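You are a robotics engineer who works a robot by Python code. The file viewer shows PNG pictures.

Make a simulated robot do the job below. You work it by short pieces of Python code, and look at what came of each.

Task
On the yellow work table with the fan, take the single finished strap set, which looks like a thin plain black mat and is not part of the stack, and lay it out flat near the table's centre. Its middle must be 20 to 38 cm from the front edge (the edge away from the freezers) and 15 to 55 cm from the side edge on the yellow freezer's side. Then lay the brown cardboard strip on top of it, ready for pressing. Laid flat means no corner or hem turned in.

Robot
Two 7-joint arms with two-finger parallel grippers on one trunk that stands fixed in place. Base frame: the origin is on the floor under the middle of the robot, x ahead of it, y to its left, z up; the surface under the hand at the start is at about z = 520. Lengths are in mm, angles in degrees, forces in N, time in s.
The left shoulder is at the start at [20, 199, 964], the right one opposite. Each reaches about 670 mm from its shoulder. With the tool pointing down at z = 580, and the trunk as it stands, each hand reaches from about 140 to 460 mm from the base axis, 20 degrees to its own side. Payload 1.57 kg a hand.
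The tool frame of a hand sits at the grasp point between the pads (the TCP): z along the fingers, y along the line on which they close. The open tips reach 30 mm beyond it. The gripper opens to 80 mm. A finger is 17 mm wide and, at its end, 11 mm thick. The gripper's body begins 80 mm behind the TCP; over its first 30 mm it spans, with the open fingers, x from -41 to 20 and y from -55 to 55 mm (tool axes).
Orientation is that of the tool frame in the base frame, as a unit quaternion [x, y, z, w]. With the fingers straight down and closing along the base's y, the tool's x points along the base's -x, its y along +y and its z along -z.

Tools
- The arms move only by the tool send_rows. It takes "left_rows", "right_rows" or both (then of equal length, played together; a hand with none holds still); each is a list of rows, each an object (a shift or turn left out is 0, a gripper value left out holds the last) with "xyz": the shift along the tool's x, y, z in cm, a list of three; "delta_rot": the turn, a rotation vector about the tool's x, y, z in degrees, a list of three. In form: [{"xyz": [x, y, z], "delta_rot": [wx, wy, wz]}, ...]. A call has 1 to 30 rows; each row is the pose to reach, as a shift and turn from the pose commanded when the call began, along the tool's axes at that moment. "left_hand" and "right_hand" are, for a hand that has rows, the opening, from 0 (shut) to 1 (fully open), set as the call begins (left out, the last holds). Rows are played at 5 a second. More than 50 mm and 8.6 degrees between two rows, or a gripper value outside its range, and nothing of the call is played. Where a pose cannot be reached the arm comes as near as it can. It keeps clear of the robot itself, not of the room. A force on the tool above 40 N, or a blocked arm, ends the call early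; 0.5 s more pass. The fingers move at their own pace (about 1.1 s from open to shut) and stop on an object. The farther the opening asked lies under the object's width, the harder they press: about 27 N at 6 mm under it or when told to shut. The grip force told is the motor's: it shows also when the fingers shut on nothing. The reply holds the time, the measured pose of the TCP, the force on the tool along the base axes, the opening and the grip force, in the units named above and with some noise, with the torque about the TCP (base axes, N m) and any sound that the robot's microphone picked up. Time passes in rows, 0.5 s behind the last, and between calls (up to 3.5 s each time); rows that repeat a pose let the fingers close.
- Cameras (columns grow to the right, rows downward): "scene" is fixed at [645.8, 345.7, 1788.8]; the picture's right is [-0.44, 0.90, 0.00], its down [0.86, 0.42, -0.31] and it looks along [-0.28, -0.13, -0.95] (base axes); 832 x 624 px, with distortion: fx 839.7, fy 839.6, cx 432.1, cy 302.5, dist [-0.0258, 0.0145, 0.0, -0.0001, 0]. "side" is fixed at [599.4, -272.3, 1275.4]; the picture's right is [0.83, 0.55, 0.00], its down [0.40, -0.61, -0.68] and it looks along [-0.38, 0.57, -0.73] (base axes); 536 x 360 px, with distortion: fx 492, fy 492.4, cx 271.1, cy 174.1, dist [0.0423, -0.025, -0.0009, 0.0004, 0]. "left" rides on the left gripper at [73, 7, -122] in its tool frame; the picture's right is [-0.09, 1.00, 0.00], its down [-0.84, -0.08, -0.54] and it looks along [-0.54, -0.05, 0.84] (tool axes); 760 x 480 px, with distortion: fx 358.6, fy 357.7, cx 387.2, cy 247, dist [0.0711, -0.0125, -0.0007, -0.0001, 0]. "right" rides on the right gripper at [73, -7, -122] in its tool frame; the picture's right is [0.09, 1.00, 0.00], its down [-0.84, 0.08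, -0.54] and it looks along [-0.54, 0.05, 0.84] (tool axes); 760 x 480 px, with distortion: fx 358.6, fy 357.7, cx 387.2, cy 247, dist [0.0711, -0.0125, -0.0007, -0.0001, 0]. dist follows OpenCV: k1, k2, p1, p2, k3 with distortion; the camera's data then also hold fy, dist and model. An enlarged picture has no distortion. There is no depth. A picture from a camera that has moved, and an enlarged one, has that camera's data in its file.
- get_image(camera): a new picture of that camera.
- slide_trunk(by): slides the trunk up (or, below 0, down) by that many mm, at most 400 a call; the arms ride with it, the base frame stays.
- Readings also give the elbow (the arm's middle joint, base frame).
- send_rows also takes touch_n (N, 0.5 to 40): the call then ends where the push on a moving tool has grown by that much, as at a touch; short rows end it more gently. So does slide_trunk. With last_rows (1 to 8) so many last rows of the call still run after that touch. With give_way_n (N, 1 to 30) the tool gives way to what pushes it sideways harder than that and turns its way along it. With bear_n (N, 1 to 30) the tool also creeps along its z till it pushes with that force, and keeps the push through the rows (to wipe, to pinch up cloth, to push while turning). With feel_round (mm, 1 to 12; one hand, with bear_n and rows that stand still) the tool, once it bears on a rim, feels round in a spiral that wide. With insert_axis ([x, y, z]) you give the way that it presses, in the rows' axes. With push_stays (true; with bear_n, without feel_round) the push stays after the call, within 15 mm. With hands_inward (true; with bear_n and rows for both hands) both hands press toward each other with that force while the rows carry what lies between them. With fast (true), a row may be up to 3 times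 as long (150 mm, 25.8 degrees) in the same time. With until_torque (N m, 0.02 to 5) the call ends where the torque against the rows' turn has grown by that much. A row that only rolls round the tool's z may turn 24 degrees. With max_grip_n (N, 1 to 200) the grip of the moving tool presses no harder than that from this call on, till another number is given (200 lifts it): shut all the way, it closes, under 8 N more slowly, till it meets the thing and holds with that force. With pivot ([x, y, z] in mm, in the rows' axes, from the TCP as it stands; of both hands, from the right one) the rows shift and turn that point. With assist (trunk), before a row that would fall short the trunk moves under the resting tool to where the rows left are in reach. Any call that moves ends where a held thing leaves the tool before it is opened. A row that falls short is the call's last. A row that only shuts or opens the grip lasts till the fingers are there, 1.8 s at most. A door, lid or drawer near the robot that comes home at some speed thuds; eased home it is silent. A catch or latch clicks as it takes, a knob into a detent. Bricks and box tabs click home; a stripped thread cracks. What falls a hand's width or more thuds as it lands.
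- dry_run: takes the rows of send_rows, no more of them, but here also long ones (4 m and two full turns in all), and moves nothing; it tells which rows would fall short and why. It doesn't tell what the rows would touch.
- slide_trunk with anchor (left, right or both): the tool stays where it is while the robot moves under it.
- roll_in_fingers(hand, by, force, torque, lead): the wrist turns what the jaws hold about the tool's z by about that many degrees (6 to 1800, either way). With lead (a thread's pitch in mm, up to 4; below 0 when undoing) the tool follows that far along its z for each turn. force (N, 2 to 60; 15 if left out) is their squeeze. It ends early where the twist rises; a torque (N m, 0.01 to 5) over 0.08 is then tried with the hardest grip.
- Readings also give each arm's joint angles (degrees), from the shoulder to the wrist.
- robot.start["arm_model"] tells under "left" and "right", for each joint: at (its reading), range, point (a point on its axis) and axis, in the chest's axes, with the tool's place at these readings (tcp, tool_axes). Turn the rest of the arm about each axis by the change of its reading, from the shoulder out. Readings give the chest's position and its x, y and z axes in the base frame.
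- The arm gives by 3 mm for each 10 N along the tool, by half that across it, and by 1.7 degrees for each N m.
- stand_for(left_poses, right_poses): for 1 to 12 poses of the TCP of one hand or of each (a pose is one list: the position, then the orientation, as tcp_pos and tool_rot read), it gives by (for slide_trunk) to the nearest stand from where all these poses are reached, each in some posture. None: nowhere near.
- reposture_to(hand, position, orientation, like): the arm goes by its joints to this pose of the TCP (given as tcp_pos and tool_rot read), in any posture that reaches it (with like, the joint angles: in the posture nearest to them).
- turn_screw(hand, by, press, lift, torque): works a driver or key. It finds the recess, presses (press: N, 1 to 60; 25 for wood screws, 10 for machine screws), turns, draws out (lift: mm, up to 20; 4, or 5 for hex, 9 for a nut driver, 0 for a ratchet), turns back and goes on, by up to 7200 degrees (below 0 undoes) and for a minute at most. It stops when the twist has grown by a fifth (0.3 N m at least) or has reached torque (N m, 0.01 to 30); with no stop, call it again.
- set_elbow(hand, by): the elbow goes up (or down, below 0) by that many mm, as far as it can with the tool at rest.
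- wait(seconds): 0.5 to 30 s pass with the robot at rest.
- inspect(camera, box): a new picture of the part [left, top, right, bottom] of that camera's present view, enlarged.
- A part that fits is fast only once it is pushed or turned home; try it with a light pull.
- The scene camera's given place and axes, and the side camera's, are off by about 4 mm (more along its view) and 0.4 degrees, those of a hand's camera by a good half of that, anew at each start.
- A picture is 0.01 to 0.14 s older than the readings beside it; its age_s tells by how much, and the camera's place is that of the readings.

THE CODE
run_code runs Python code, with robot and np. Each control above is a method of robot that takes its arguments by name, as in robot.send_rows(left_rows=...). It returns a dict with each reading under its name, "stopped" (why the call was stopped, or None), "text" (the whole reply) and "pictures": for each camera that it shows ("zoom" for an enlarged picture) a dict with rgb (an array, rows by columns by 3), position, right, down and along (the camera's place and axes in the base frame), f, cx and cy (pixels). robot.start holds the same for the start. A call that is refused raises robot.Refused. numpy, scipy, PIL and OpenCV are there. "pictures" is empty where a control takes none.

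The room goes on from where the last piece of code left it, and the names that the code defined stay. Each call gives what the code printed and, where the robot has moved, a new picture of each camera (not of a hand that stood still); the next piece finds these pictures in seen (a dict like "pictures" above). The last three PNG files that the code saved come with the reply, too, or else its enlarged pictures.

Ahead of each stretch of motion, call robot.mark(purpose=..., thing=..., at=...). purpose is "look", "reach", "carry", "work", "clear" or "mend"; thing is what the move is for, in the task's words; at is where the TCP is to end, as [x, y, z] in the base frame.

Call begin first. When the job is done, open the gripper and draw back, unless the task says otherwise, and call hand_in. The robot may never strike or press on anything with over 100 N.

Request:
begin()

```text
The code runs in /workdir/runs/start0.
clock: 0.0
left_tcp_pos: [269.9, 401.6, 807.7]
left_tool_rot: [0.0, 1.0, 0.0, 0.0]
left_wrist_force: [0.0, -0.3, -0.5]
left_ft_torque: [0.0, 0.01, 0.01]
left_width: 80.1
left_grip_force: 0.0
left_joint angles: [-4.3, 99.2, 9.3, 103.8, 100.1, -92.5, 15.2]
left_elbow: [47.3, 434.3, 1003.6]
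right_tcp_pos: [347.6, 20.8, 765.9]
right_tool_rot: [0.001, 1.0, 0.0, 0.001]
right_wrist_force: [0.1, 0.3, -0.5]
right_ft_torque: [0.03, -0.01, 0.01]
right_width: 80.1
right_grip_force: 0.1
right_joint angles: [86.5, 2.1, -82.2, 75.9, 84.6, -96.6, 73.2]
right_elbow: [263.7, -183.9, 954.9]
trunk travel left (down, up): [-339.0, 901.0]
chest position: [-0.8, -0.4, 963.7]
chest axes: [[1.0, 0.0, 0.0], [0.0, 1.0, 0.0], [0.0, 0.0, 1.0]]
at 0 s; pictures: scene, right, left, side
```

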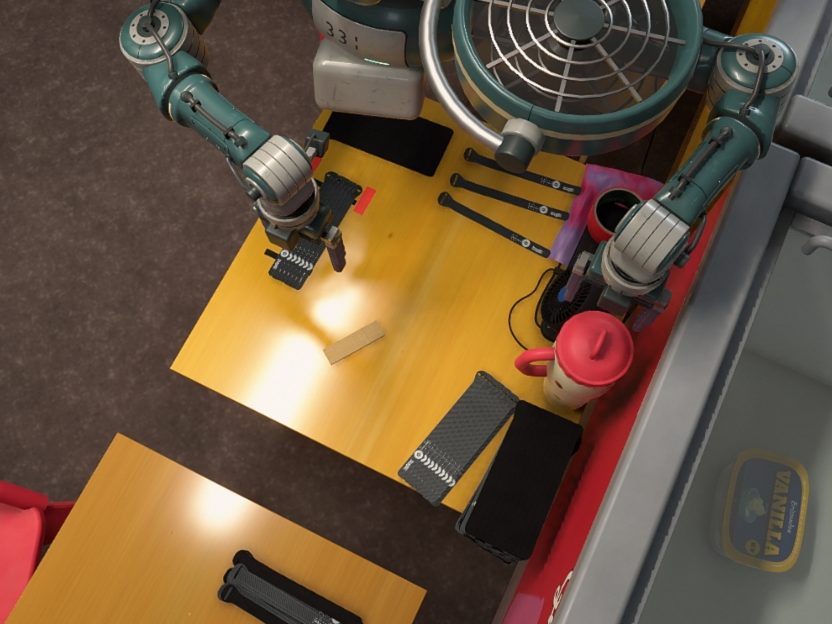

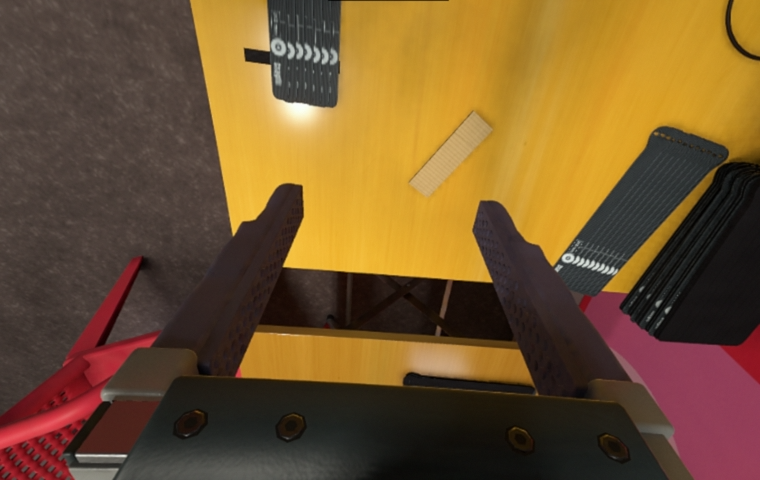

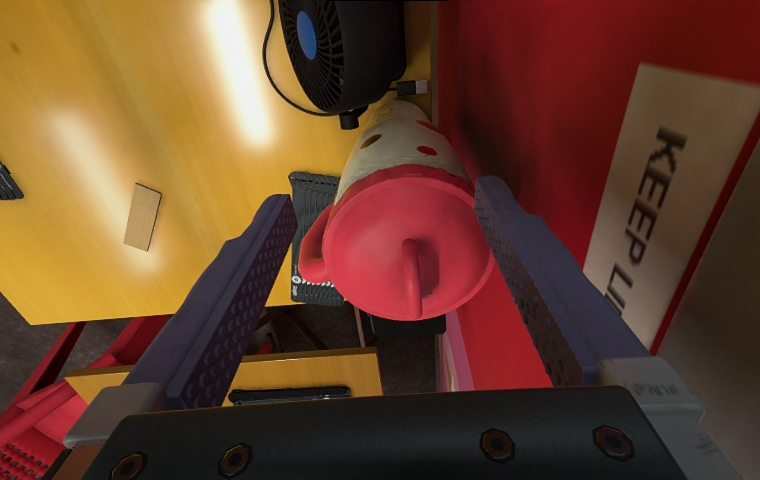

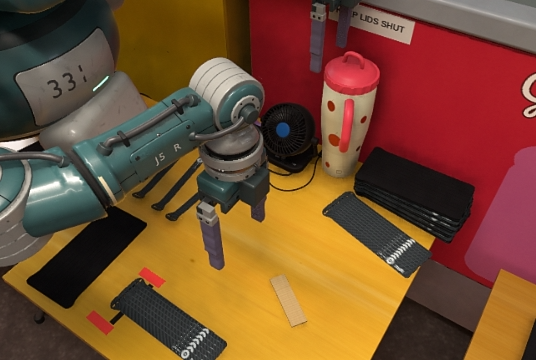

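```python
import numpy as np, cv2
from PIL import Image
print(robot.start.keys())
for k,p in robot.start['pictures'].items():
    print(k,{a:(b if a!='rgb' else b.shape) for a,b in p.items()})
print(robot.start['arm_model'])
r=robot.inspect(camera='scene',box=[280,70,500,235])
z1=r['pictures']['zoom']; print({a:(b if a!='rgb' else b.shape) for a,b in z1.items()})
r=robot.inspect(camera='side',box=[0,180,210,345])
z2=r['pictures']['zoom']; print({a:(b if a!='rgb' else b.shape) for a,b in z2.items()})
r=robot.inspect(camera='scene',box=[300,295,410,385])
z3=r['pictures']['zoom']
```

```text
dict_keys(['stopped', 'text', 'clock', 'left_tcp_pos', 'left_tool_rot', 'left_wrist_force', 'left_ft_torque', 'left_width', 'left_grip_force', 'left_joint angles', 'left_elbow', 'right_tcp_pos', 'right_tool_rot', 'right_wrist_force', 'right_ft_torque', 'right_width', 'right_grip_force', 'right_joint angles', 'right_elbow', 'trunk travel left (down, up)', 'chest position', 'chest axes', 'pictures', 'arm_model'])
scene {'position': array([ 645.8,  345.7, 1788.8]), 'right': array([-0.4391,  0.8984,  0.    ]), 'down': array([ 0.8551,  0.4179, -0.3069]), 'along': array([-0.2758, -0.1348, -0.9517]), 'f': 839.7, 'cx': 432.1, 'cy': 302.5, 'fy': 839.6, 'dist': array([-0.0258,  0.0145,  0.    , -0.0001,  0.    ]), 'model': 'radial', 'age_s': 0.097, 'rgb': (624, 832, 3)}
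right {'position': array([275. ,  14.2, 886.2]), 'right': array([-9.210e-02,  9.958e-01, -5.000e-04]), 'down': array([0.8362, 0.0776, 0.5429]), 'along': array([ 0.5406,  0.0496, -0.8398]), 'f': 358.6, 'cx': 387.2, 'cy': 247.0, 'fy': 357.7, 'dist': array([ 0.0711, -0.0125, -0.0007, -0.0001,  0.    ]), 'model': 'radial', 'age_s': 0.101, 'rgb': (480, 760, 3)}
left {'position': array([195.1, 407.8, 931.8]), 'right': array([9.190e-02, 9.958e-01, 7.000e-04]), 'down': array([ 0.8359, -0.0775,  0.5434]), 'along': array([ 0.5411, -0.0494, -0.8395]), 'f': 358.6, 'cx': 387.2, 'cy': 247.0, 'fy': 357.7, 'dist': array([ 0.0711, -0.0125, -0.0007, -0.0001,  0.    ]), 'model': 'radial', 'age_s': 0.104, 'rgb': (480, 760, 3)}
side {'position': array([ 599.4, -272.3, 1275.4]), 'right': array([0.8323, 0.5544, 0.    ]), 'down': array([ 0.4039, -0.6064, -0.6849]), 'along': array([-0.3797,  0.57  , -0.7286]), 'f': 492.0, 'cx': 271.1, 'cy': 174.1, 'fy': 492.4, 'dist': array([ 0.0423, -0.025 , -0.0009,  0.0004,  0.    ]), 'model': 'radial', 'age_s': 0.083, 'rgb': (360, 536, 3)}
{'left': {'at': [-4.33, 99.24, 9.26, 103.83, 100.12, -92.47, 15.17], 'range': [[-66.0, 170.0], [-23.0, 147.0], [-147.0, 147.0], [2.0, 144.0], [-164.0, 164.0], [-115.0, 115.0], [-172.0, 172.0]], 'point': [[20.0, 137.8, 0.0], [20.0, 198.9, 0.0], [20.9, 269.8, 11.5], [49.0, 434.4, 40.5], [123.7, 440.9, 48.1], [268.5, 401.7, 54.6], [268.5, 401.7, -0.4]], 'axis': [[0.0, -1.0, 0.0], [0.9971, 0.0, -0.0755], [-0.0121, -0.987, -0.16], [0.0869, 0.1584, -0.9835], [-0.9643, 0.2611, -0.0431], [-0.2613, -0.9652, 0.0], [-0.0001, 0.0, 1.0]], 'slides': [False, False, False, False, False, False, False], 'tcp': [268.5, 401.7, -155.4], 'tool_axes': [[-1.0, -0.0003, -0.0001], [-0.0003, 1.0, 0.0], [0.0001, 0.0, -1.0]]}, 'right': {'at': [86.46,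 2.13, -82.17, 75.89, 84.64, -96.57, 73.22], 'range': [[-66.0, 170.0], [-23.0, 147.0], [-147.0, 147.0], [2.0, 144.0], [-164.0, 164.0], [-115.0, 115.0], [-172.0, 172.0]], 'point': [[20.0, -137.8, 0.0], [20.0, -198.9, 0.0], [91.6, -201.6, -4.4], [259.8, -181.9, -11.2], [305.1, -122.0, -5.6], [348.2, 20.8, 11.6], [348.2, 20.8, -43.4]], 'axis': [[0.0, -1.0, 0.0], [-0.0617, 0.0, -0.9981], [0.9974, -0.0372, -0.0617], [0.0561, -0.1361, 0.9891], [0.2869, 0.9511, 0.1146], [0.9574, -0.2889, 0.0004], [0.0004, 0.0001, -1.0]], 'slides': [False, False, False, False, False, False, False], 'tcp': [348.3, 20.8, -198.4], 'tool_axes': [[-1.0, 0.0002, -0.0004], [0.0002, 1.0, 0.0001], [0.0004, 0.0001, -1.0]]}}
{'position': array([ 645.8,  345.7, 1788.8]), 'right': array([-0.4391,  0.8984,  0.    ]), 'down': array([ 0.8551,  0.4179, -0.3069]), 'along': array([-0.2758, -0.1348, -0.9517]), 'f': 3168.0, 'cx': 575.2, 'cy': 880.7, 'age_s': 0.097, 'rgb': (627, 832, 3)}
{'position': array([ 599.4, -272.3, 1275.4]), 'right': array([0.8323, 0.5544, 0.    ]), 'down': array([ 0.4039, -0.6064, -0.6849]), 'along': array([-0.3797,  0.57  , -0.7286]), 'f': 1071.2, 'cx': 608.2, 'cy': -12.9, 'age_s': 0.083, 'rgb': (357, 536, 3)}
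at 0 s; pictures: 002_zoom.png, 003_zoom.png, 004_zoom.png
```

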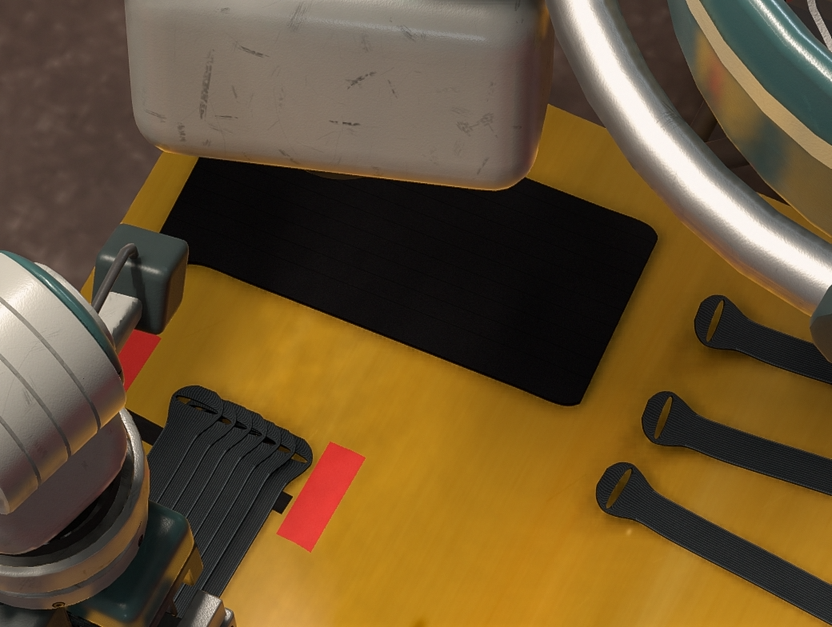

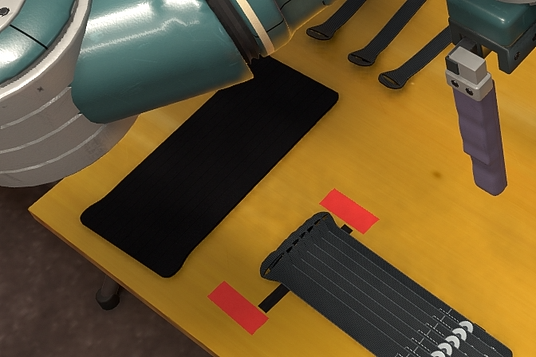

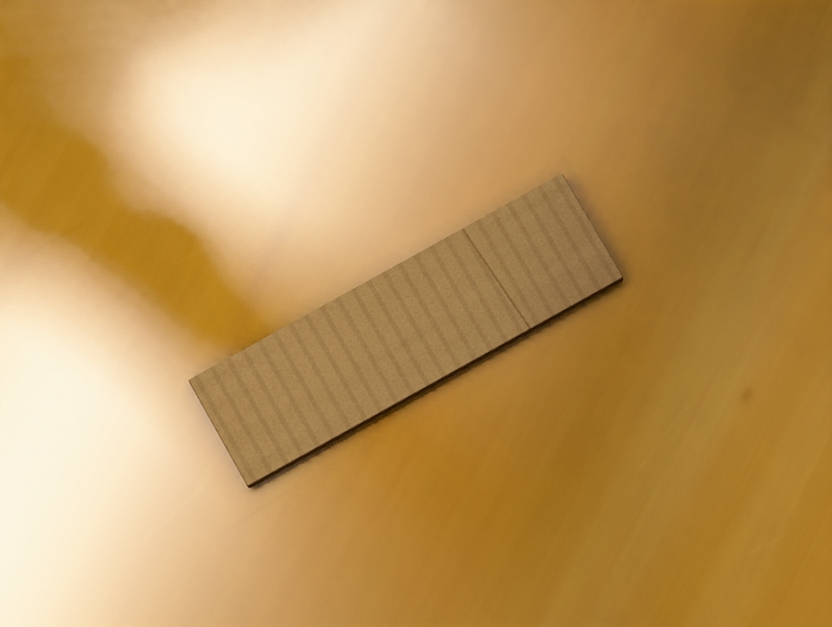

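```python
def ray(p,u,v):
    if 'dist' in p and p.get('dist') is not None:
        K=np.array([[p['f'],0,p['cx']],[0,p.get('fy',p['f']),p['cy']],[0,0,1.]])
        x,y=cv2.undistortPoints(np.array([[[u,v]]],float),K,np.array(p['dist'],float))[0,0]
    else:
        x=(u-p['cx'])/p['f']; y=(v-p['cy'])/p.get('fy',p['f'])
    d=np.array(p['along'])+x*np.array(p['right'])+y*np.array(p['down'])
    return np.array(p['position'],float),d/np.linalg.norm(d)
def onz(p,u,v,z=520):
    o,d=ray(p,u,v); return o+d*(z-o[2])/d[2]
def proj(p,P):
    P=np.asarray(P,float)-np.array(p['position'])
    x=P@np.array(p['right']); y=P@np.array(p['down']); z=P@np.array(p['along'])
    x=x/z;y=y/z
    if 'dist' in p and p.get('dist') is not None:
        k1,k2,p1,p2,k3=p['dist']; r2=x*x+y*y
        s=1+k1*r2+k2*r2**2+k3*r2**3
        x,y=x*s+2*p1*x*y+p2*(r2+2*x*x), y*s+p1*(r2+2*y*y)+2*p2*x*y
    return np.stack([p['f']*x+p['cx'],p.get('fy',p['f'])*y+p['cy']],-1)
def tri(*obs):
    A=np.zeros((3,3));b=np.zeros(3);R=[]
    for p,u,v in obs:
        o,d=ray(p,u,v);M=np.eye(3)-np.outer(d,d);A+=M;b+=M@o;R.append((o,M))
    X=np.linalg.solve(A,b)
    return X,[round(float(np.linalg.norm(M@(X-o))),1) for o,M in R]
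def ortho(p,x0,x1,y0,y1,z=520,s=1.5,grid=50):
    # picture: right = +y , down = +x
    ys=np.arange(y0,y1,1/s);xs=np.arange(x0,x1,1/s)
    Y,X=np.meshgrid(ys,xs)
    uv=proj(p,np.stack([X,Y,np.full_like(X,z)],-1)).astype(np.float32)
    im=cv2.remap(np.ascontiguousarray(p['rgb']),uv[...,0],uv[...,1],cv2.INTER_CUBIC)
    if grid:
        ov=im.copy()
        for x in range(int(np.ceil(x0/grid)*grid),int(x1),grid):
            r=int((x-x0)*s);cv2.line(ov,(0,r),(im.shape[1],r),(0,255,255),1)
        for y in range(int(np.ceil(y0/grid)*grid),int(y1),grid):
            c=int((y-y0)*s);cv2.line(ov,(c,0),(c,im.shape[0]),(0,255,255),1)
        im=cv2.addWeighted(ov,.35,im,.65,0)
        for x in range(int(np.ceil(x0/grid)*grid),int(x1),grid):
            r=int((x-x0)*s);cv2.putText(im,f'x{x}',(0,r-2),0,.4,(0,255,255),1)
        for y in range(int(np.ceil(y0/grid)*grid),int(y1),grid):
            c=int((y-y0)*s);cv2.putText(im,f'y{y}',(c+2,10),0,.4,(0,255,255),1)
    return im
S=robot.start['pictures']
Image.fromarray(ortho(S['scene'],-50,700,-250,550,s=1.2)).save('o_scene.png')
Image.fromarray(ortho(S['side'],-50,700,-250,550,s=1.2)).save('o_side.png')
Image.fromarray(ortho(S['right'],250,700,-250,550,s=1.2)).save('o_right.png')
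np.set_printoptions(precision=1,suppress=True)
for uv in [(189,380),(563,175),(623,278),(248,485)]: print(onz(z3,*uv,523))
```

```text
[423.1  46.8 523. ]
[343.9 100.1 523. ]
[359.5 123.2 523. ]
[438.6  70.1 523. ]
at 0 s; pictures: o_scene.png, o_side.png, o_right.png
```

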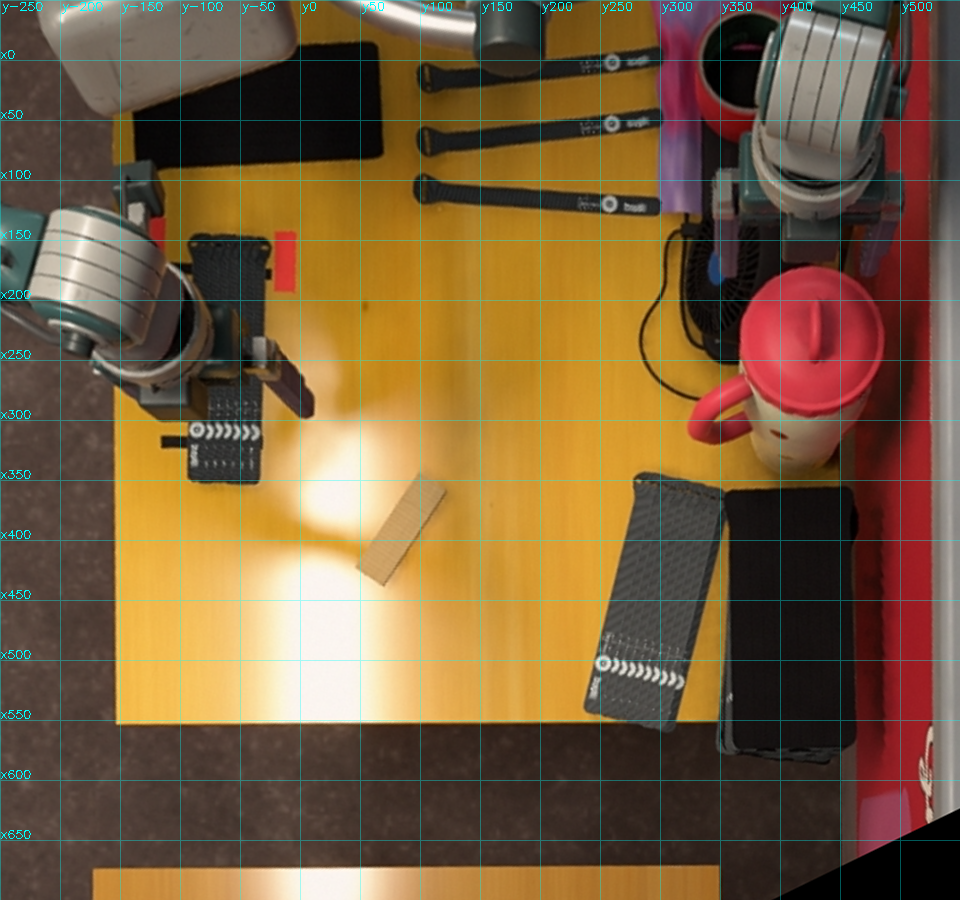

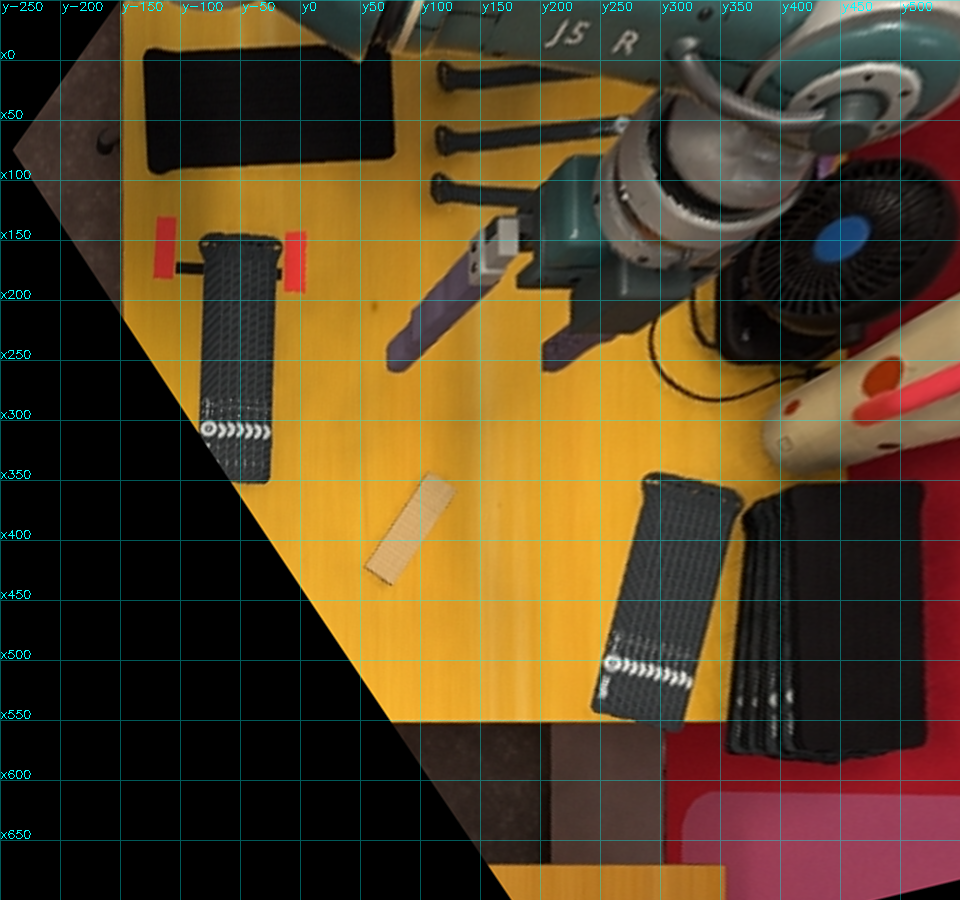

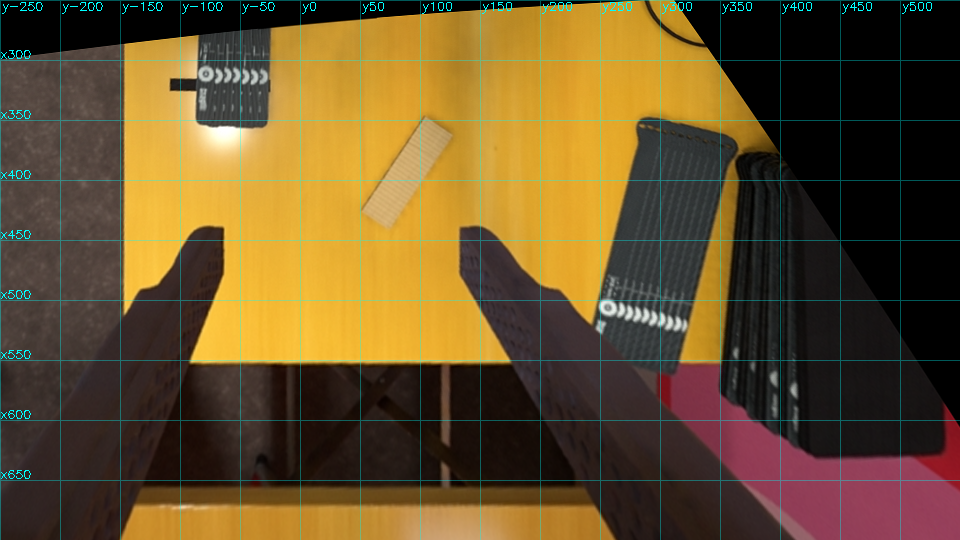

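```python
r=robot.inspect(camera='side',box=[15,245,105,320]); z4=r['pictures']['zoom']
r=robot.inspect(camera='scene',box=[390,110,470,185]); z5=r['pictures']['zoom']
r=robot.inspect(camera='side',box=[0,0,270,200]); z6=r['pictures']['zoom']
def gam(im,g=.45): return (255*(im/255.)**g).astype(np.uint8)
Image.fromarray(cv2.resize(gam(z4['rgb']),None,fx=2,fy=2)).save('a.png')
Image.fromarray(gam(z5['rgb'])).save('b.png')
Image.fromarray(cv2.resize(gam(z6['rgb'],.7),None,fx=2,fy=2)).save('c.png')
```

```text
at 0 s; pictures: a.png, b.png, c.png
```

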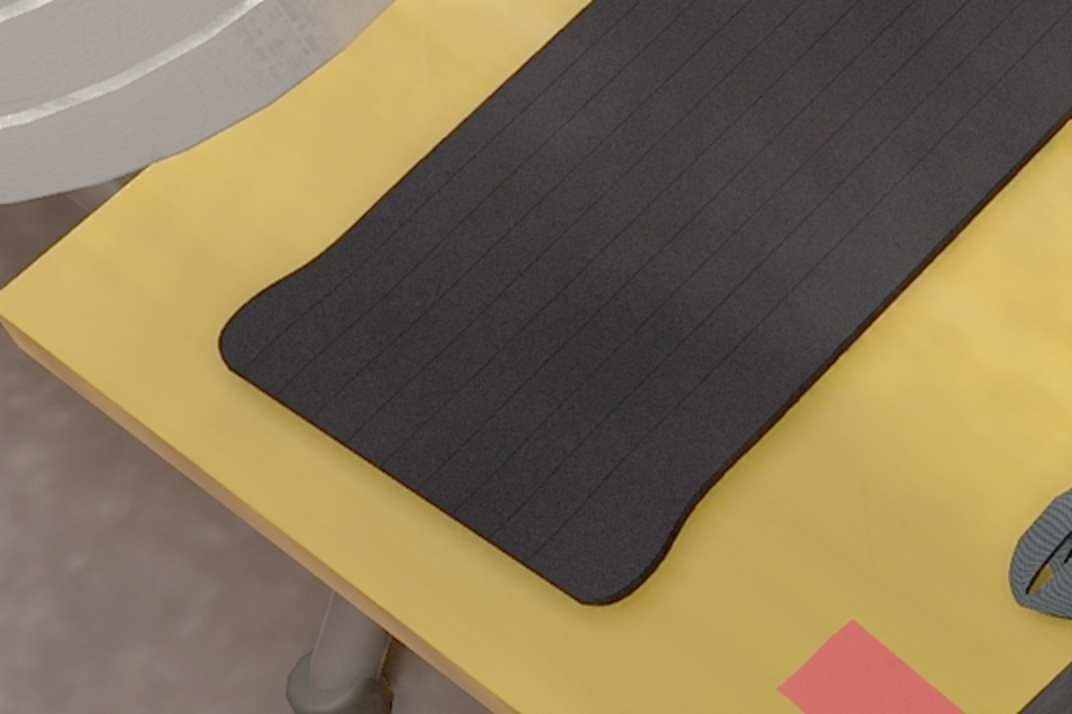

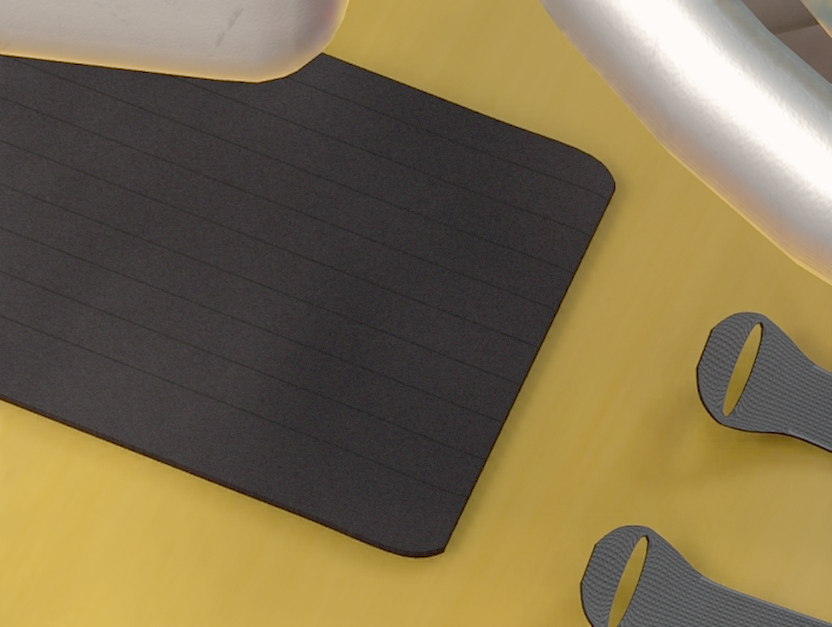

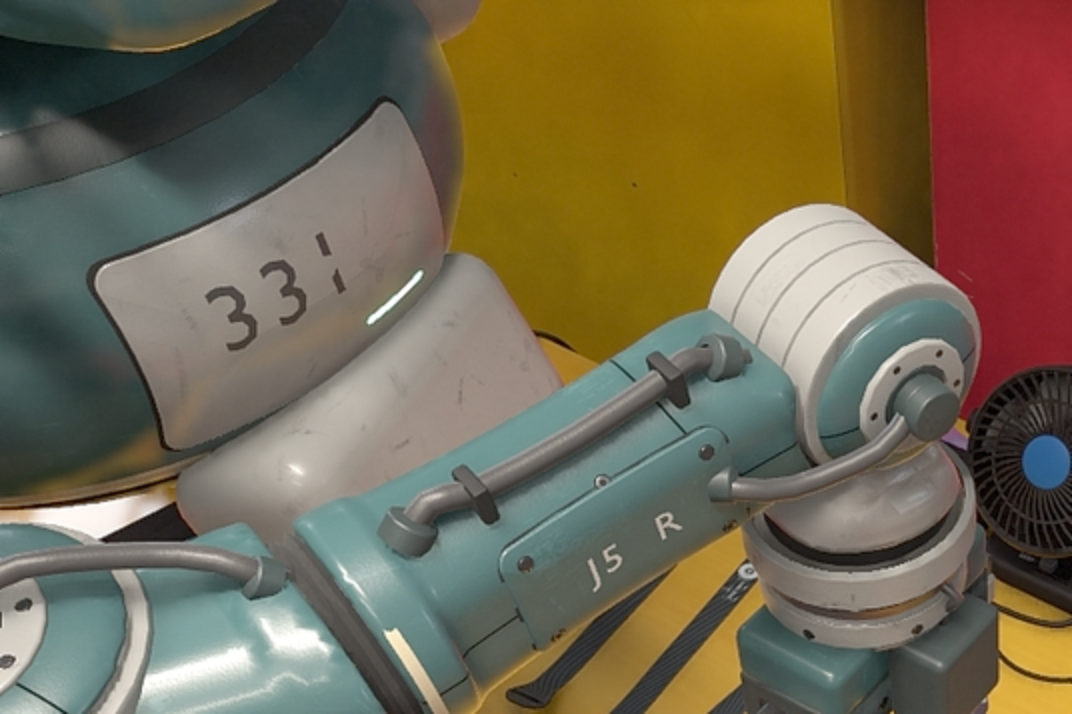

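```python
from scipy.spatial.transform import Rotation as Rot, Slerp
# red tape corners in both zooms
for a,b in [((332,442),(334,188)),((365,457),(379,219)),((311,551),(365,233)),((277,534),(320,202))]:
    print(tri((z1,*a),(z2,*b)))
print('mat corner',tri((z1,578,404),(z2,339,96)))
# strip corners
for a,b,c in [((189,380),(291,327),(409,182)),((563,175),(271,279),(474,111)),((623,278),(286,275),(493,128)),((248,485),(306,321),(427,197))]:
    print(tri((z3,*a),(S['side'],*b),(S['right'],*c)))
print('table corner',onz(z2,28,208,518),onz(S['scene'],171,368,518))
def Rdown(yaw,tilt=0,tdir=0):
    # yaw about base z from the nominal; tilt: fingers lean toward base direction tdir
    R=Rot.from_euler('z',yaw,degrees=True)*Rot.from_quat([0,1,0,0])
    ax=np.array([np.sin(np.radians(tdir)),-np.cos(np.radians(tdir)),0])
    return Rot.from_rotvec(ax*np.radians(tilt))*R
for hand in ['right','left']:
  for pos in [(40,-115,550),(38,-30,550),(35,52,550)]:
    for yaw in [0,90,-90,180]:
        try:
            r=robot.stand_for(**{hand+'_poses':[list(pos)+list(Rdown(yaw).as_quat())]})
            print(hand,pos,yaw,r['text'][:200])
        except Exception as e: print(hand,pos,yaw,e)
```

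```text
(array([160.1,  -8.2, 554. ]), [3.7, 3.7])
(array([166.5,   3.4, 517.1]), [23.6, 23.6])
(array([187.4,  -7.6, 506.8]), [0.9, 0.9])
(array([185.4, -19.4, 554.2]), [19.3, 19.3])
mat corner (array([ 84.7,  72.6, 528.9]), [2.1, 2.1])
(array([423.1,  49.5, 526.8]), [1.9, 0.4, 1.8])
(array([346.5, 102.6, 529.8]), [1.5, 2.5, 1.4])
(array([361.6, 125.4, 525.9]), [2.2, 3.5, 1.8])
(array([438.3,  71.9, 526.6]), [1.3, 0.2, 1.1])
table corner [ -51.2 -146.3  518. ] [ 551.9 -152.   518. ]
right (40, -115, 550) 0 by: 0.0
right (40, -115, 550) 90 by: 0.0
right (40, -115, 550) -90 by: 0.0
right (40, -115, 550) 180 by: 0.0
right (38, -30, 550) 0 by: 0.0
right (38, -30, 550) 90 by: 0.0
right (38, -30, 550) -90 by: 0.0
right (38, -30, 550) 180 by: 0.0
right (35, 52, 550) 0 by: 0.0
right (35, 52, 550) 90 by: 0.0
right (35, 52, 550) -90 by: 0.0
right (35, 52, 550) 180 by: 0.0
left (40, -115, 550) 0 by: None
left (40, -115, 550) 90 by: None
left (40, -115, 550) -90 by: None
left (40, -115, 550) 180 by: None
left (38, -30, 550) 0 by: 0.0
left (38, -30, 550) 90 by: 0.0
left (38, -30, 550) -90 by: 0.0
left (38, -30, 550) 180 by: 0.0
left (35, 52, 550) 0 by: 0.0
left (35, 52, 550) 90 by: 0.0
left (35, 52, 550) -90 by: 0.0
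left (35, 52, 550) 180 by: 0.0
at 0 s; pictures: scene, side
```

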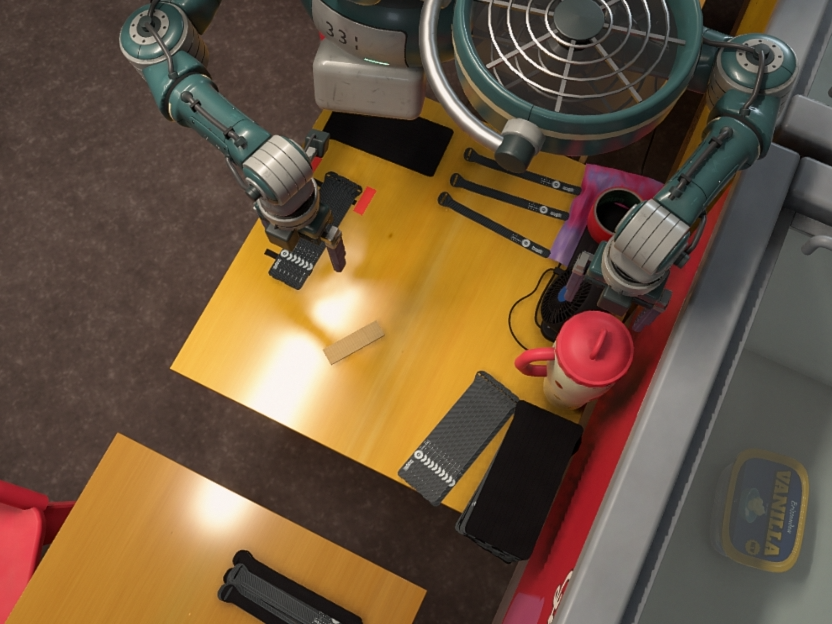

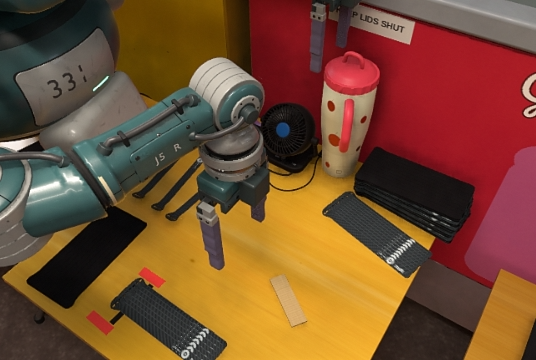

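```python
cur={h:(np.array(robot.start[h+'_tcp_pos'],float),Rot.from_quat(robot.start[h+'_tool_rot'])) for h in ['left','right']}
def row(h,p,R,base=None):
    p0,R0=base or cur[h]
    return {'xyz':[float(v) for v in R0.inv().apply(np.array(p,float)-p0)/10],'delta_rot':[float(v) for v in (R0.inv()*R).as_rotvec(degrees=True)]}
def dry(h,wps):
    r=robot.dry_run(**{h+'_rows':[row(h,p,R) for p,R in wps]})
    return r['text']
for pos in [(40,-115),(38,-30),(35,52)]:
    for yaw in [0,90,-90]:
        R=Rdown(yaw)
        print('R',pos,yaw,dry('right',[((220,-30,620),R),(pos+(590,),R),(pos+(550,),R),(pos+(600,),R),(pos+(650,),R),(pos+(700,),R)]))
for pos in [(35,52)]:
    for yaw in [0,90,-90]:
        R=Rdown(yaw)
        print('L',pos,yaw,dry('left',[((220,220,800),R),((180,150,620),R),(pos+(590,),R),(pos+(550,),R),(pos+(600,),R),(pos+(650,),R),(pos+(700,),R)]))
```

```text
R (40, -115) 0 right hand would fall short: row 1, 2, 3, 4, 5, 6 (row 1: the arm would meet the robot's body; short by 104.0 mm and 0.0 degrees; the last pose is in reach with the trunk moved by 150.0 mm; with assist the robot looks for a place from which the rows are in reach)
R (40, -115) 90 right hand would fall short: row 1, 2, 3, 4, 5, 6 (row 1: the arm would meet the robot's body; short by 11.0 mm and 5.0 degrees; the last pose is in reach with the trunk moved by 150.0 mm; with assist the robot looks for a place from which the rows are in reach)
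R (40, -115) -90 right hand would fall short: row 1, 2, 3, 4, 5, 6 (row 1: the arm would meet the robot's body; short by 10.0 mm and 4.0 degrees; the last pose is in reach with the trunk moved by 150.0 mm; with assist the robot looks for a place from which the rows are in reach)
R (38, -30) 0 right hand would fall short: row 1, 2, 3, 4, 5, 6 (row 1: the arm would meet the robot's body; short by 104.0 mm and 0.0 degrees; the last pose is in reach with the trunk moved by 150.0 mm; with assist the robot looks for a place from which the rows are in reach)
R (38, -30) 90 right hand would fall short: row 1, 2, 3, 4, 5, 6 (row 1: the arm would meet the robot's body; short by 11.0 mm and 5.0 degrees; the last pose is in reach with the trunk moved by 150.0 mm; with assist the robot looks for a place from which the rows are in reach)
R (38, -30) -90 right hand would fall short: row 1, 2, 3, 4, 5, 6 (row 1: the arm would meet the robot's body; short by 10.0 mm and 4.0 degrees; the last pose is in reach with the trunk moved by 150.0 mm; with assist the robot looks for a place from which the rows are in reach)
R (35, 52) 0 right hand would fall short: row 1, 2, 3, 4, 5, 6 (row 1: the arm would meet the robot's body; short by 104.0 mm and 0.0 degrees; the last pose is in reach with the trunk moved by 150.0 mm; with assist the robot looks for a place from which the rows are in reach)
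R (35, 52) 90 right hand would fall short: row 1, 2, 3, 4, 5, 6 (row 1: the arm would meet the robot's body; short by 11.0 mm and 5.0 degrees; the last pose is in reach with the trunk moved by 150.0 mm; with assist the robot looks for a place from which the rows are in reach)
R (35, 52) -90 right hand would fall short: row 1, 2, 3, 4, 5, 6 (row 1: the arm would meet the robot's body; short by 10.0 mm and 4.0 degrees; the last pose is in reach with the trunk moved by 150.0 mm; with assist the robot looks for a place from which the rows are in reach)
L (35, 52) 0 left hand would fall short: row 1, 2, 3, 4, 5, 6, 7 (row 1: the arm would meet the robot's body; short by 177.0 mm and 0.0 degrees; the last pose is in reach with the trunk moved by 150.0 mm; with assist the robot looks for a place from which the rows are in reach)
L (35, 52) 90 left hand would fall short: row 1, 2, 3, 4, 5, 6, 7 (row 1: the arm would meet the robot's body; short by 166.0 mm and 79.0 degrees; the last pose is in reach with the trunk moved by 150.0 mm; with assist the robot looks for a place from which the rows are in reach)
L (35, 52) -90 left hand would fall short: row 1, 2, 3, 4, 5, 6, 7 (row 1: the arm would meet the robot's body; short by 166.0 mm and 79.0 degrees; the last pose is in reach with the trunk moved by 150.0 mm; with assist the robot looks for a place from which the rows are in reach)
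at 0 s; pictures: scene, side
```

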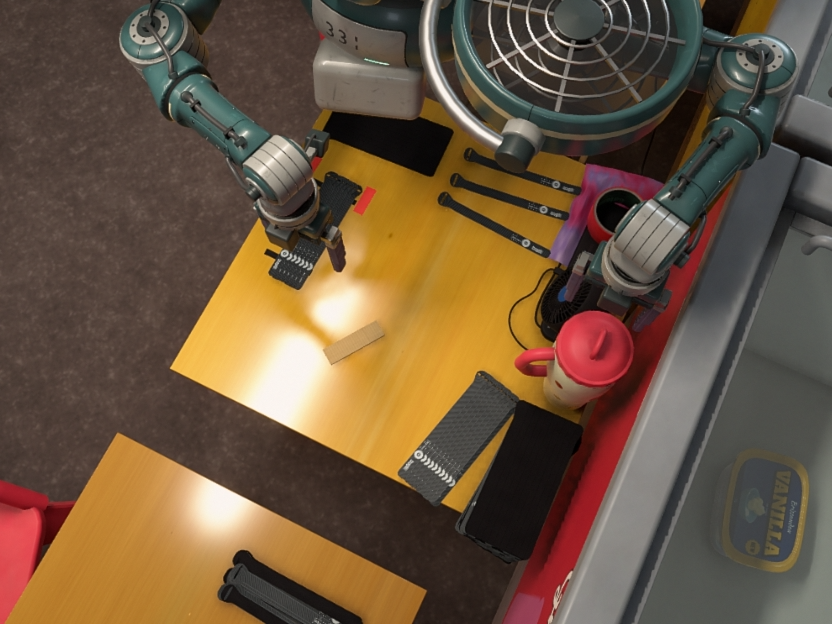

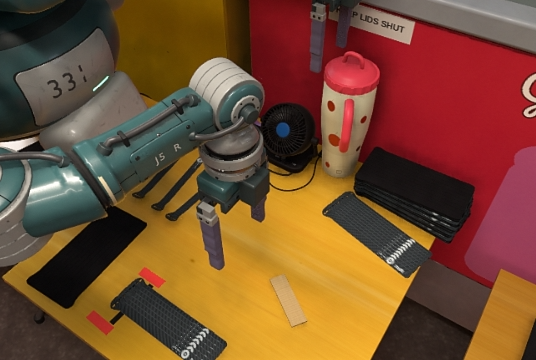

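```python
def dryd(h,wps,d):
    t=dry(h,[((p[0],p[1],p[2]-d),R) for p,R in wps])
    return t.replace('with assist the robot looks for a place from which the rows are in reach','')[:230]
for d in [120,160,200,240]:
  for pos in [(40,-115),(38,-30),(35,52)]:
    for yaw in [0,90]:
        R=Rdown(yaw)
        print('R d',d,pos,yaw,dryd('right',[((300,0,700),R),((220,-30,590),R),(pos+(590,),R),(pos+(550,),R),(pos+(600,),R),(pos+(650,),R),(pos+(700,),R)],d))
```

```text
R d 120 (40, -115) 0 every row is in reach
R d 120 (40, -115) 90 every row is in reach
R d 120 (38, -30) 0 right hand would fall short: row 7 (row 7: the arm would meet the robot's body; short by 6.0 mm and 0.0 degrees; the last pose is in reach with the trunk moved by 50.0 mm; )
R d 120 (38, -30) 90 right hand would fall short: row 7 (row 7: the arm would meet the robot's body; short by 6.0 mm and 0.0 degrees; the last pose is in reach with the trunk moved by 50.0 mm; )
R d 120 (35, 52) 0 right hand would fall short: row 7 (row 7: the arm would meet the robot's body; short by 29.0 mm and 0.0 degrees; the last pose is in reach with the trunk moved by 50.0 mm; )
R d 120 (35, 52) 90 right hand would fall short: row 7 (row 7: the arm would meet the robot's body; short by 45.0 mm and 0.0 degrees; the last pose is in reach with the trunk moved by 50.0 mm; )
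R d 160 (40, -115) 0 every row is in reach
R d 160 (40, -115) 90 every row is in reach
R d 160 (38, -30) 0 every row is in reach
R d 160 (38, -30) 90 every row is in reach
R d 160 (35, 52) 0 every row is in reach
R d 160 (35, 52) 90 right hand would fall short: row 4 (row 4: the arm would meet the robot's body; short by 9.0 mm and 0.0 degrees; another posture of the arm reaches the last pose; )
R d 200 (40, -115) 0 every row is in reach
R d 200 (40, -115) 90 every row is in reach
R d 200 (38, -30) 0 every row is in reach
R d 200 (38, -30) 90 every row is in reach
R d 200 (35, 52) 0 right hand would fall short: row 3, 4 (row 3: the arm would meet the robot's body; short by 10.0 mm and 0.0 degrees; another posture of the arm reaches the last pose; )
R d 200 (35, 52) 90 right hand would fall short: row 3, 4 (row 3: the arm would meet the robot's body; short by 13.0 mm and 0.0 degrees; another posture of the arm reaches the last pose; )
R d 240 (40, -115) 0 right hand would fall short: row 2 (row 2: the arm would meet the robot's body; short by 67.0 mm and 0.0 degrees; another posture of the arm reaches the last pose; )
R d 240 (40, -115) 90 right hand would fall short: row 2 (row 2: the arm would meet the robot's body; short by 65.0 mm and 0.0 degrees; another posture of the arm reaches the last pose; )
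R d 240 (38, -30) 0 right hand would fall short: row 2, 4 (row 2: the arm would meet the robot's body; short by 67.0 mm and 0.0 degrees; another posture of the arm reaches the last pose; )
R d 240 (38, -30) 90 right hand would fall short: row 2, 4 (row 2: the arm would meet the robot's body; short by 65.0 mm and 0.0 degrees; another posture of the arm reaches the last pose; )
R d 240 (35, 52) 0 right hand would fall short: row 2, 3, 4, 5 (row 2: the arm would meet the robot's body; short by 67.0 mm and 0.0 degrees; another posture of the arm reaches the last pose; )
R d 240 (35, 52) 90 right hand would fall short: row 2, 3, 4, 5 (row 2: the arm would meet the robot's body; short by 65.0 mm and 0.0 degrees; another posture of the arm reaches the last pose; )
at 0 s; pictures: scene, side
```

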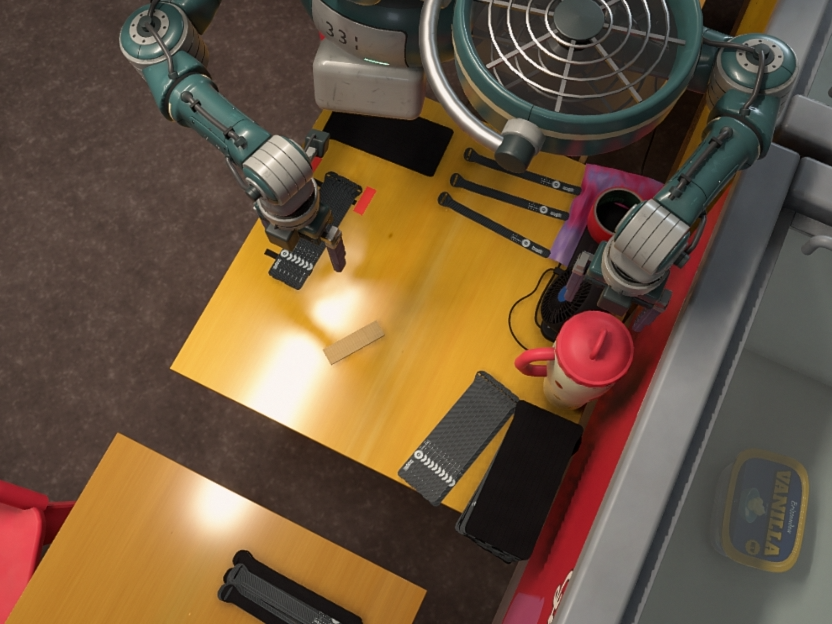

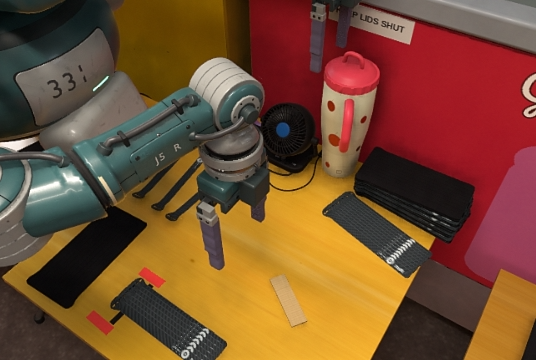

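```python
import re
R=Rdown(0)
def ceil(pos,d=110,yaw=0,top=820):
    R=Rdown(yaw)
    t=dry('right',[((p[0],p[1],p[2]-d),R) for p in [(300,-40,700),(220,-60,600),pos+(600,),pos+(top,)]])
    if 'every' in t: return f'>{top}'
    m=re.search(r'\(row (\d): ([^;]*); short by ([\d.]+)',t)
    return f"r{m.group(1)}:{top-float(m.group(3)):.0f}" if m.group(1)=='4' else f'r{m.group(1)}-{m.group(3)}'
for x in [40,100,160,220,260,300]:
    print(x,[(y,ceil((x,y))) for y in [-160,-110,-50,0,50,100,150]])
```

```text
40 [(-160, 'r4:675'), (-110, 'r4:692'), (-50, 'r4:687'), (0, 'r4:656'), (50, 'r4:643'), (100, 'r3-17.0'), (150, 'r3-73.0')]
100 [(-160, 'r4:692'), (-110, 'r4:712'), (-50, 'r4:651'), (0, 'r4:640'), (50, 'r4:636'), (100, 'r4:643'), (150, 'r3-61.0')]
160 [(-160, 'r4:738'), (-110, 'r4:767'), (-50, 'r4:666'), (0, 'r4:666'), (50, 'r4:667'), (100, 'r4:677'), (150, 'r3-56.0')]
220 [(-160, '>820'), (-110, '>820'), (-50, 'r4:710'), (0, 'r4:746'), (50, 'r4:762'), (100, 'r3-13.0'), (150, 'r3-63.0')]
260 [(-160, '>820'), (-110, '>820'), (-50, 'r4:777'), (0, 'r4:773'), (50, 'r4:783'), (100, 'r3-25.0'), (150, 'r3-72.0')]
300 [(-160, '>820'), (-110, '>820'), (-50, '>820'), (0, '>820'), (50, '>820'), (100, 'r3-43.0'), (150, 'r3-87.0')]
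at 0 s; pictures: scene, side
```

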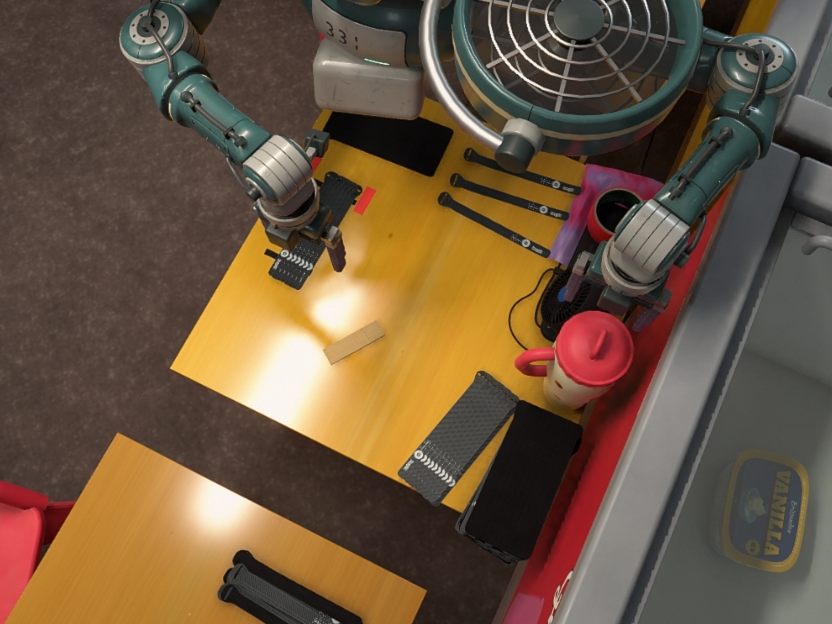

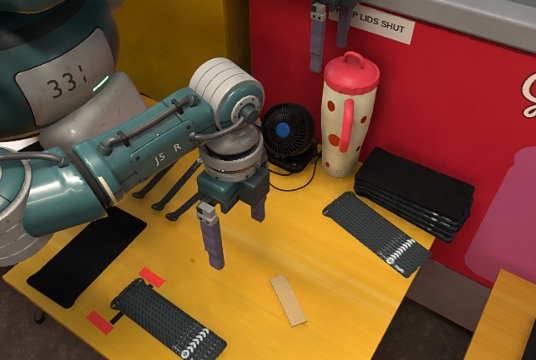

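```python
def dry2(L,Rr,d):
    r=robot.dry_run(left_rows=[row('left',(p[0],p[1],p[2]-d),R) for p,R in L],right_rows=[row('right',(p[0],p[1],p[2]-d),R) for p,R in Rr])
    return r['text'][:400]
R=Rdown(0)
for d in [80,100,120]:
    L=[((250,280,800),R),((200,200,620),R),((35,50,600),R),((35,50,552),R),((35,45,620),R),((140,120,620),R),((245,195,620),R),((245,195,552),R)]
    Rr=[((300,-60,760),R),((200,-112,620),R),((40,-112,600),R),((40,-112,552),R),((40,-100,620),R),((145,-25,620),R),((250,50,620),R),((250,50,552),R)]
    print(d,dry2(L,Rr,d))
yawS=np.degrees(np.arctan2(46.8-100.1,423.1-343.9));print(yawS)
for d in [0,30,60,80,100]:
    RS=Rdown(yawS)
    print(d,dryd('left',[((290,280,800),R),((391,87,620),RS),((391,87,552),RS),((391,87,600),RS),((250,130,600),Rdown(-90)),((250,130,555),Rdown(-90))],d))
```

```text
80 left hand would fall short: row 2, 3, 4, 5, 6, 7, 8 (row 2: the arm would meet the robot's body; short by 146.0 mm and 0.0 degrees; another posture of the arm reaches the last pose; with assist the robot looks for a place from which the rows are in reach)
right hand would fall short: row 6, 7 (row 6: the arm would meet the robot's body; short by 39.0 mm and 0.0 degrees; another posture of the arm 
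100 left hand would fall short: row 2, 3, 4, 5, 6, 7, 8 (row 2: the arm would meet the robot's body; short by 162.0 mm and 0.0 degrees; another posture of the arm reaches the last pose; with assist the robot looks for a place from which the rows are in reach)
120 left hand would fall short: row 2, 3, 4, 5, 6, 7, 8 (row 2: the arm would meet the robot's body; short by 181.0 mm and 0.0 degrees; another posture of the arm reaches the last pose; with assist the robot looks for a place from which the rows are in reach)
right hand would fall short: row 8 (row 8: the arm would meet the robot's body; short by 18.0 mm and 0.0 degrees; the last pose is in reach with
-33.93975702396793
0 left hand would fall short: row 1, 2, 3, 4, 5, 6 (row 1: the arm would meet the robot's body; short by 91.0 mm and 0.0 degrees; another posture of the arm reaches the last pose; )
30 left hand would fall short: row 2, 3, 4, 5, 6 (row 2: the arm would meet the robot's body; short by 268.0 mm and 32.0 degrees; another posture of the arm reaches the last pose; )
60 left hand would fall short: row 2, 3, 4, 5, 6 (row 2: the arm would meet the robot's body; short by 277.0 mm and 33.0 degrees; another posture of the arm reaches the last pose; )
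80 left hand would fall short: row 2, 3, 4, 5, 6 (row 2: the arm would meet the robot's body; short by 283.0 mm and 34.0 degrees; another posture of the arm reaches the last pose; )
100 left hand would fall short: row 1, 2, 3, 4, 5, 6 (row 1: the arm would meet the robot's body; short by 9.0 mm and 0.0 degrees; another posture of the arm reaches the last pose; )
at 0 s; pictures: scene, side
```

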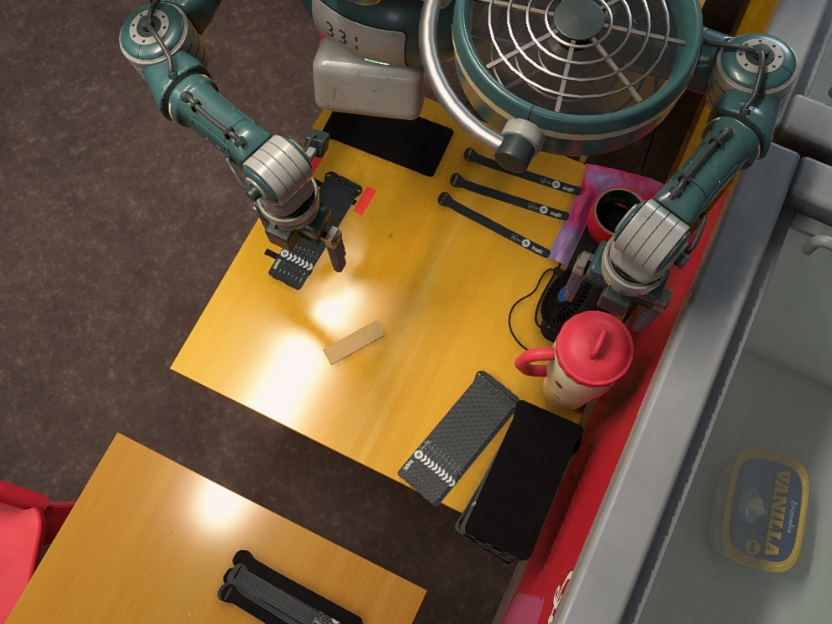

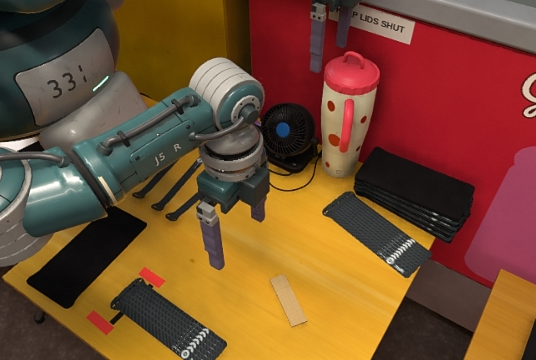

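```python
def short(t): return t.replace('with assist the robot looks for a place from which the rows are in reach','').replace("the arm would meet the robot's body",'body').replace('hand would fall short','')
def dry2(L,Rr,d):
    r=robot.dry_run(left_rows=[row('left',(p[0],p[1],p[2]-d),R) for p,R in L],right_rows=[row('right',(p[0],p[1],p[2]-d),R) for p,R in Rr])
    return short(r['text'])
R=Rdown(0)
for d in [100,110]:
  for w1,w2 in [((230,350,820),(200,250,760)),((260,390,830),(230,280,780)),((220,330,830),(200,230,720))]:
    L=[(w1,R),(w2,R),((170,190,620),R),((35,50,600),R),((35,50,552),R),((35,45,620),R),((140,120,620),R),((245,195,620),R),((245,195,552),R)]
    Rr=[((320,-20,820),R),((300,-60,760),R),((200,-112,620),R),((40,-112,600),R),((40,-112,552),R),((40,-100,620),R),((145,-25,620),R),((250,50,620),R),((250,50,552),R)]
    print(d,w1,w2,dry2(L,Rr,d))
```

```text
100 (230, 350, 820) (200, 250, 760) every row is in reach
100 (260, 390, 830) (230, 280, 780) every row is in reach
100 (220, 330, 830) (200, 230, 720) every row is in reach
110 (230, 350, 820) (200, 250, 760) right : row 9 (row 9: body; short by 8.0 mm and 0.0 degrees; the last pose is in reach with the trunk moved by -50.0 mm; )
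110 (260, 390, 830) (230, 280, 780) right : row 9 (row 9: body; short by 10.0 mm and 0.0 degrees; the last pose is in reach with the trunk moved by -50.0 mm; )
110 (220, 330, 830) (200, 230, 720) right : row 9 (row 9: body; short by 8.0 mm and 0.0 degrees; the last pose is in reach with the trunk moved by -50.0 mm; )
at 0 s; pictures: scene, side
```

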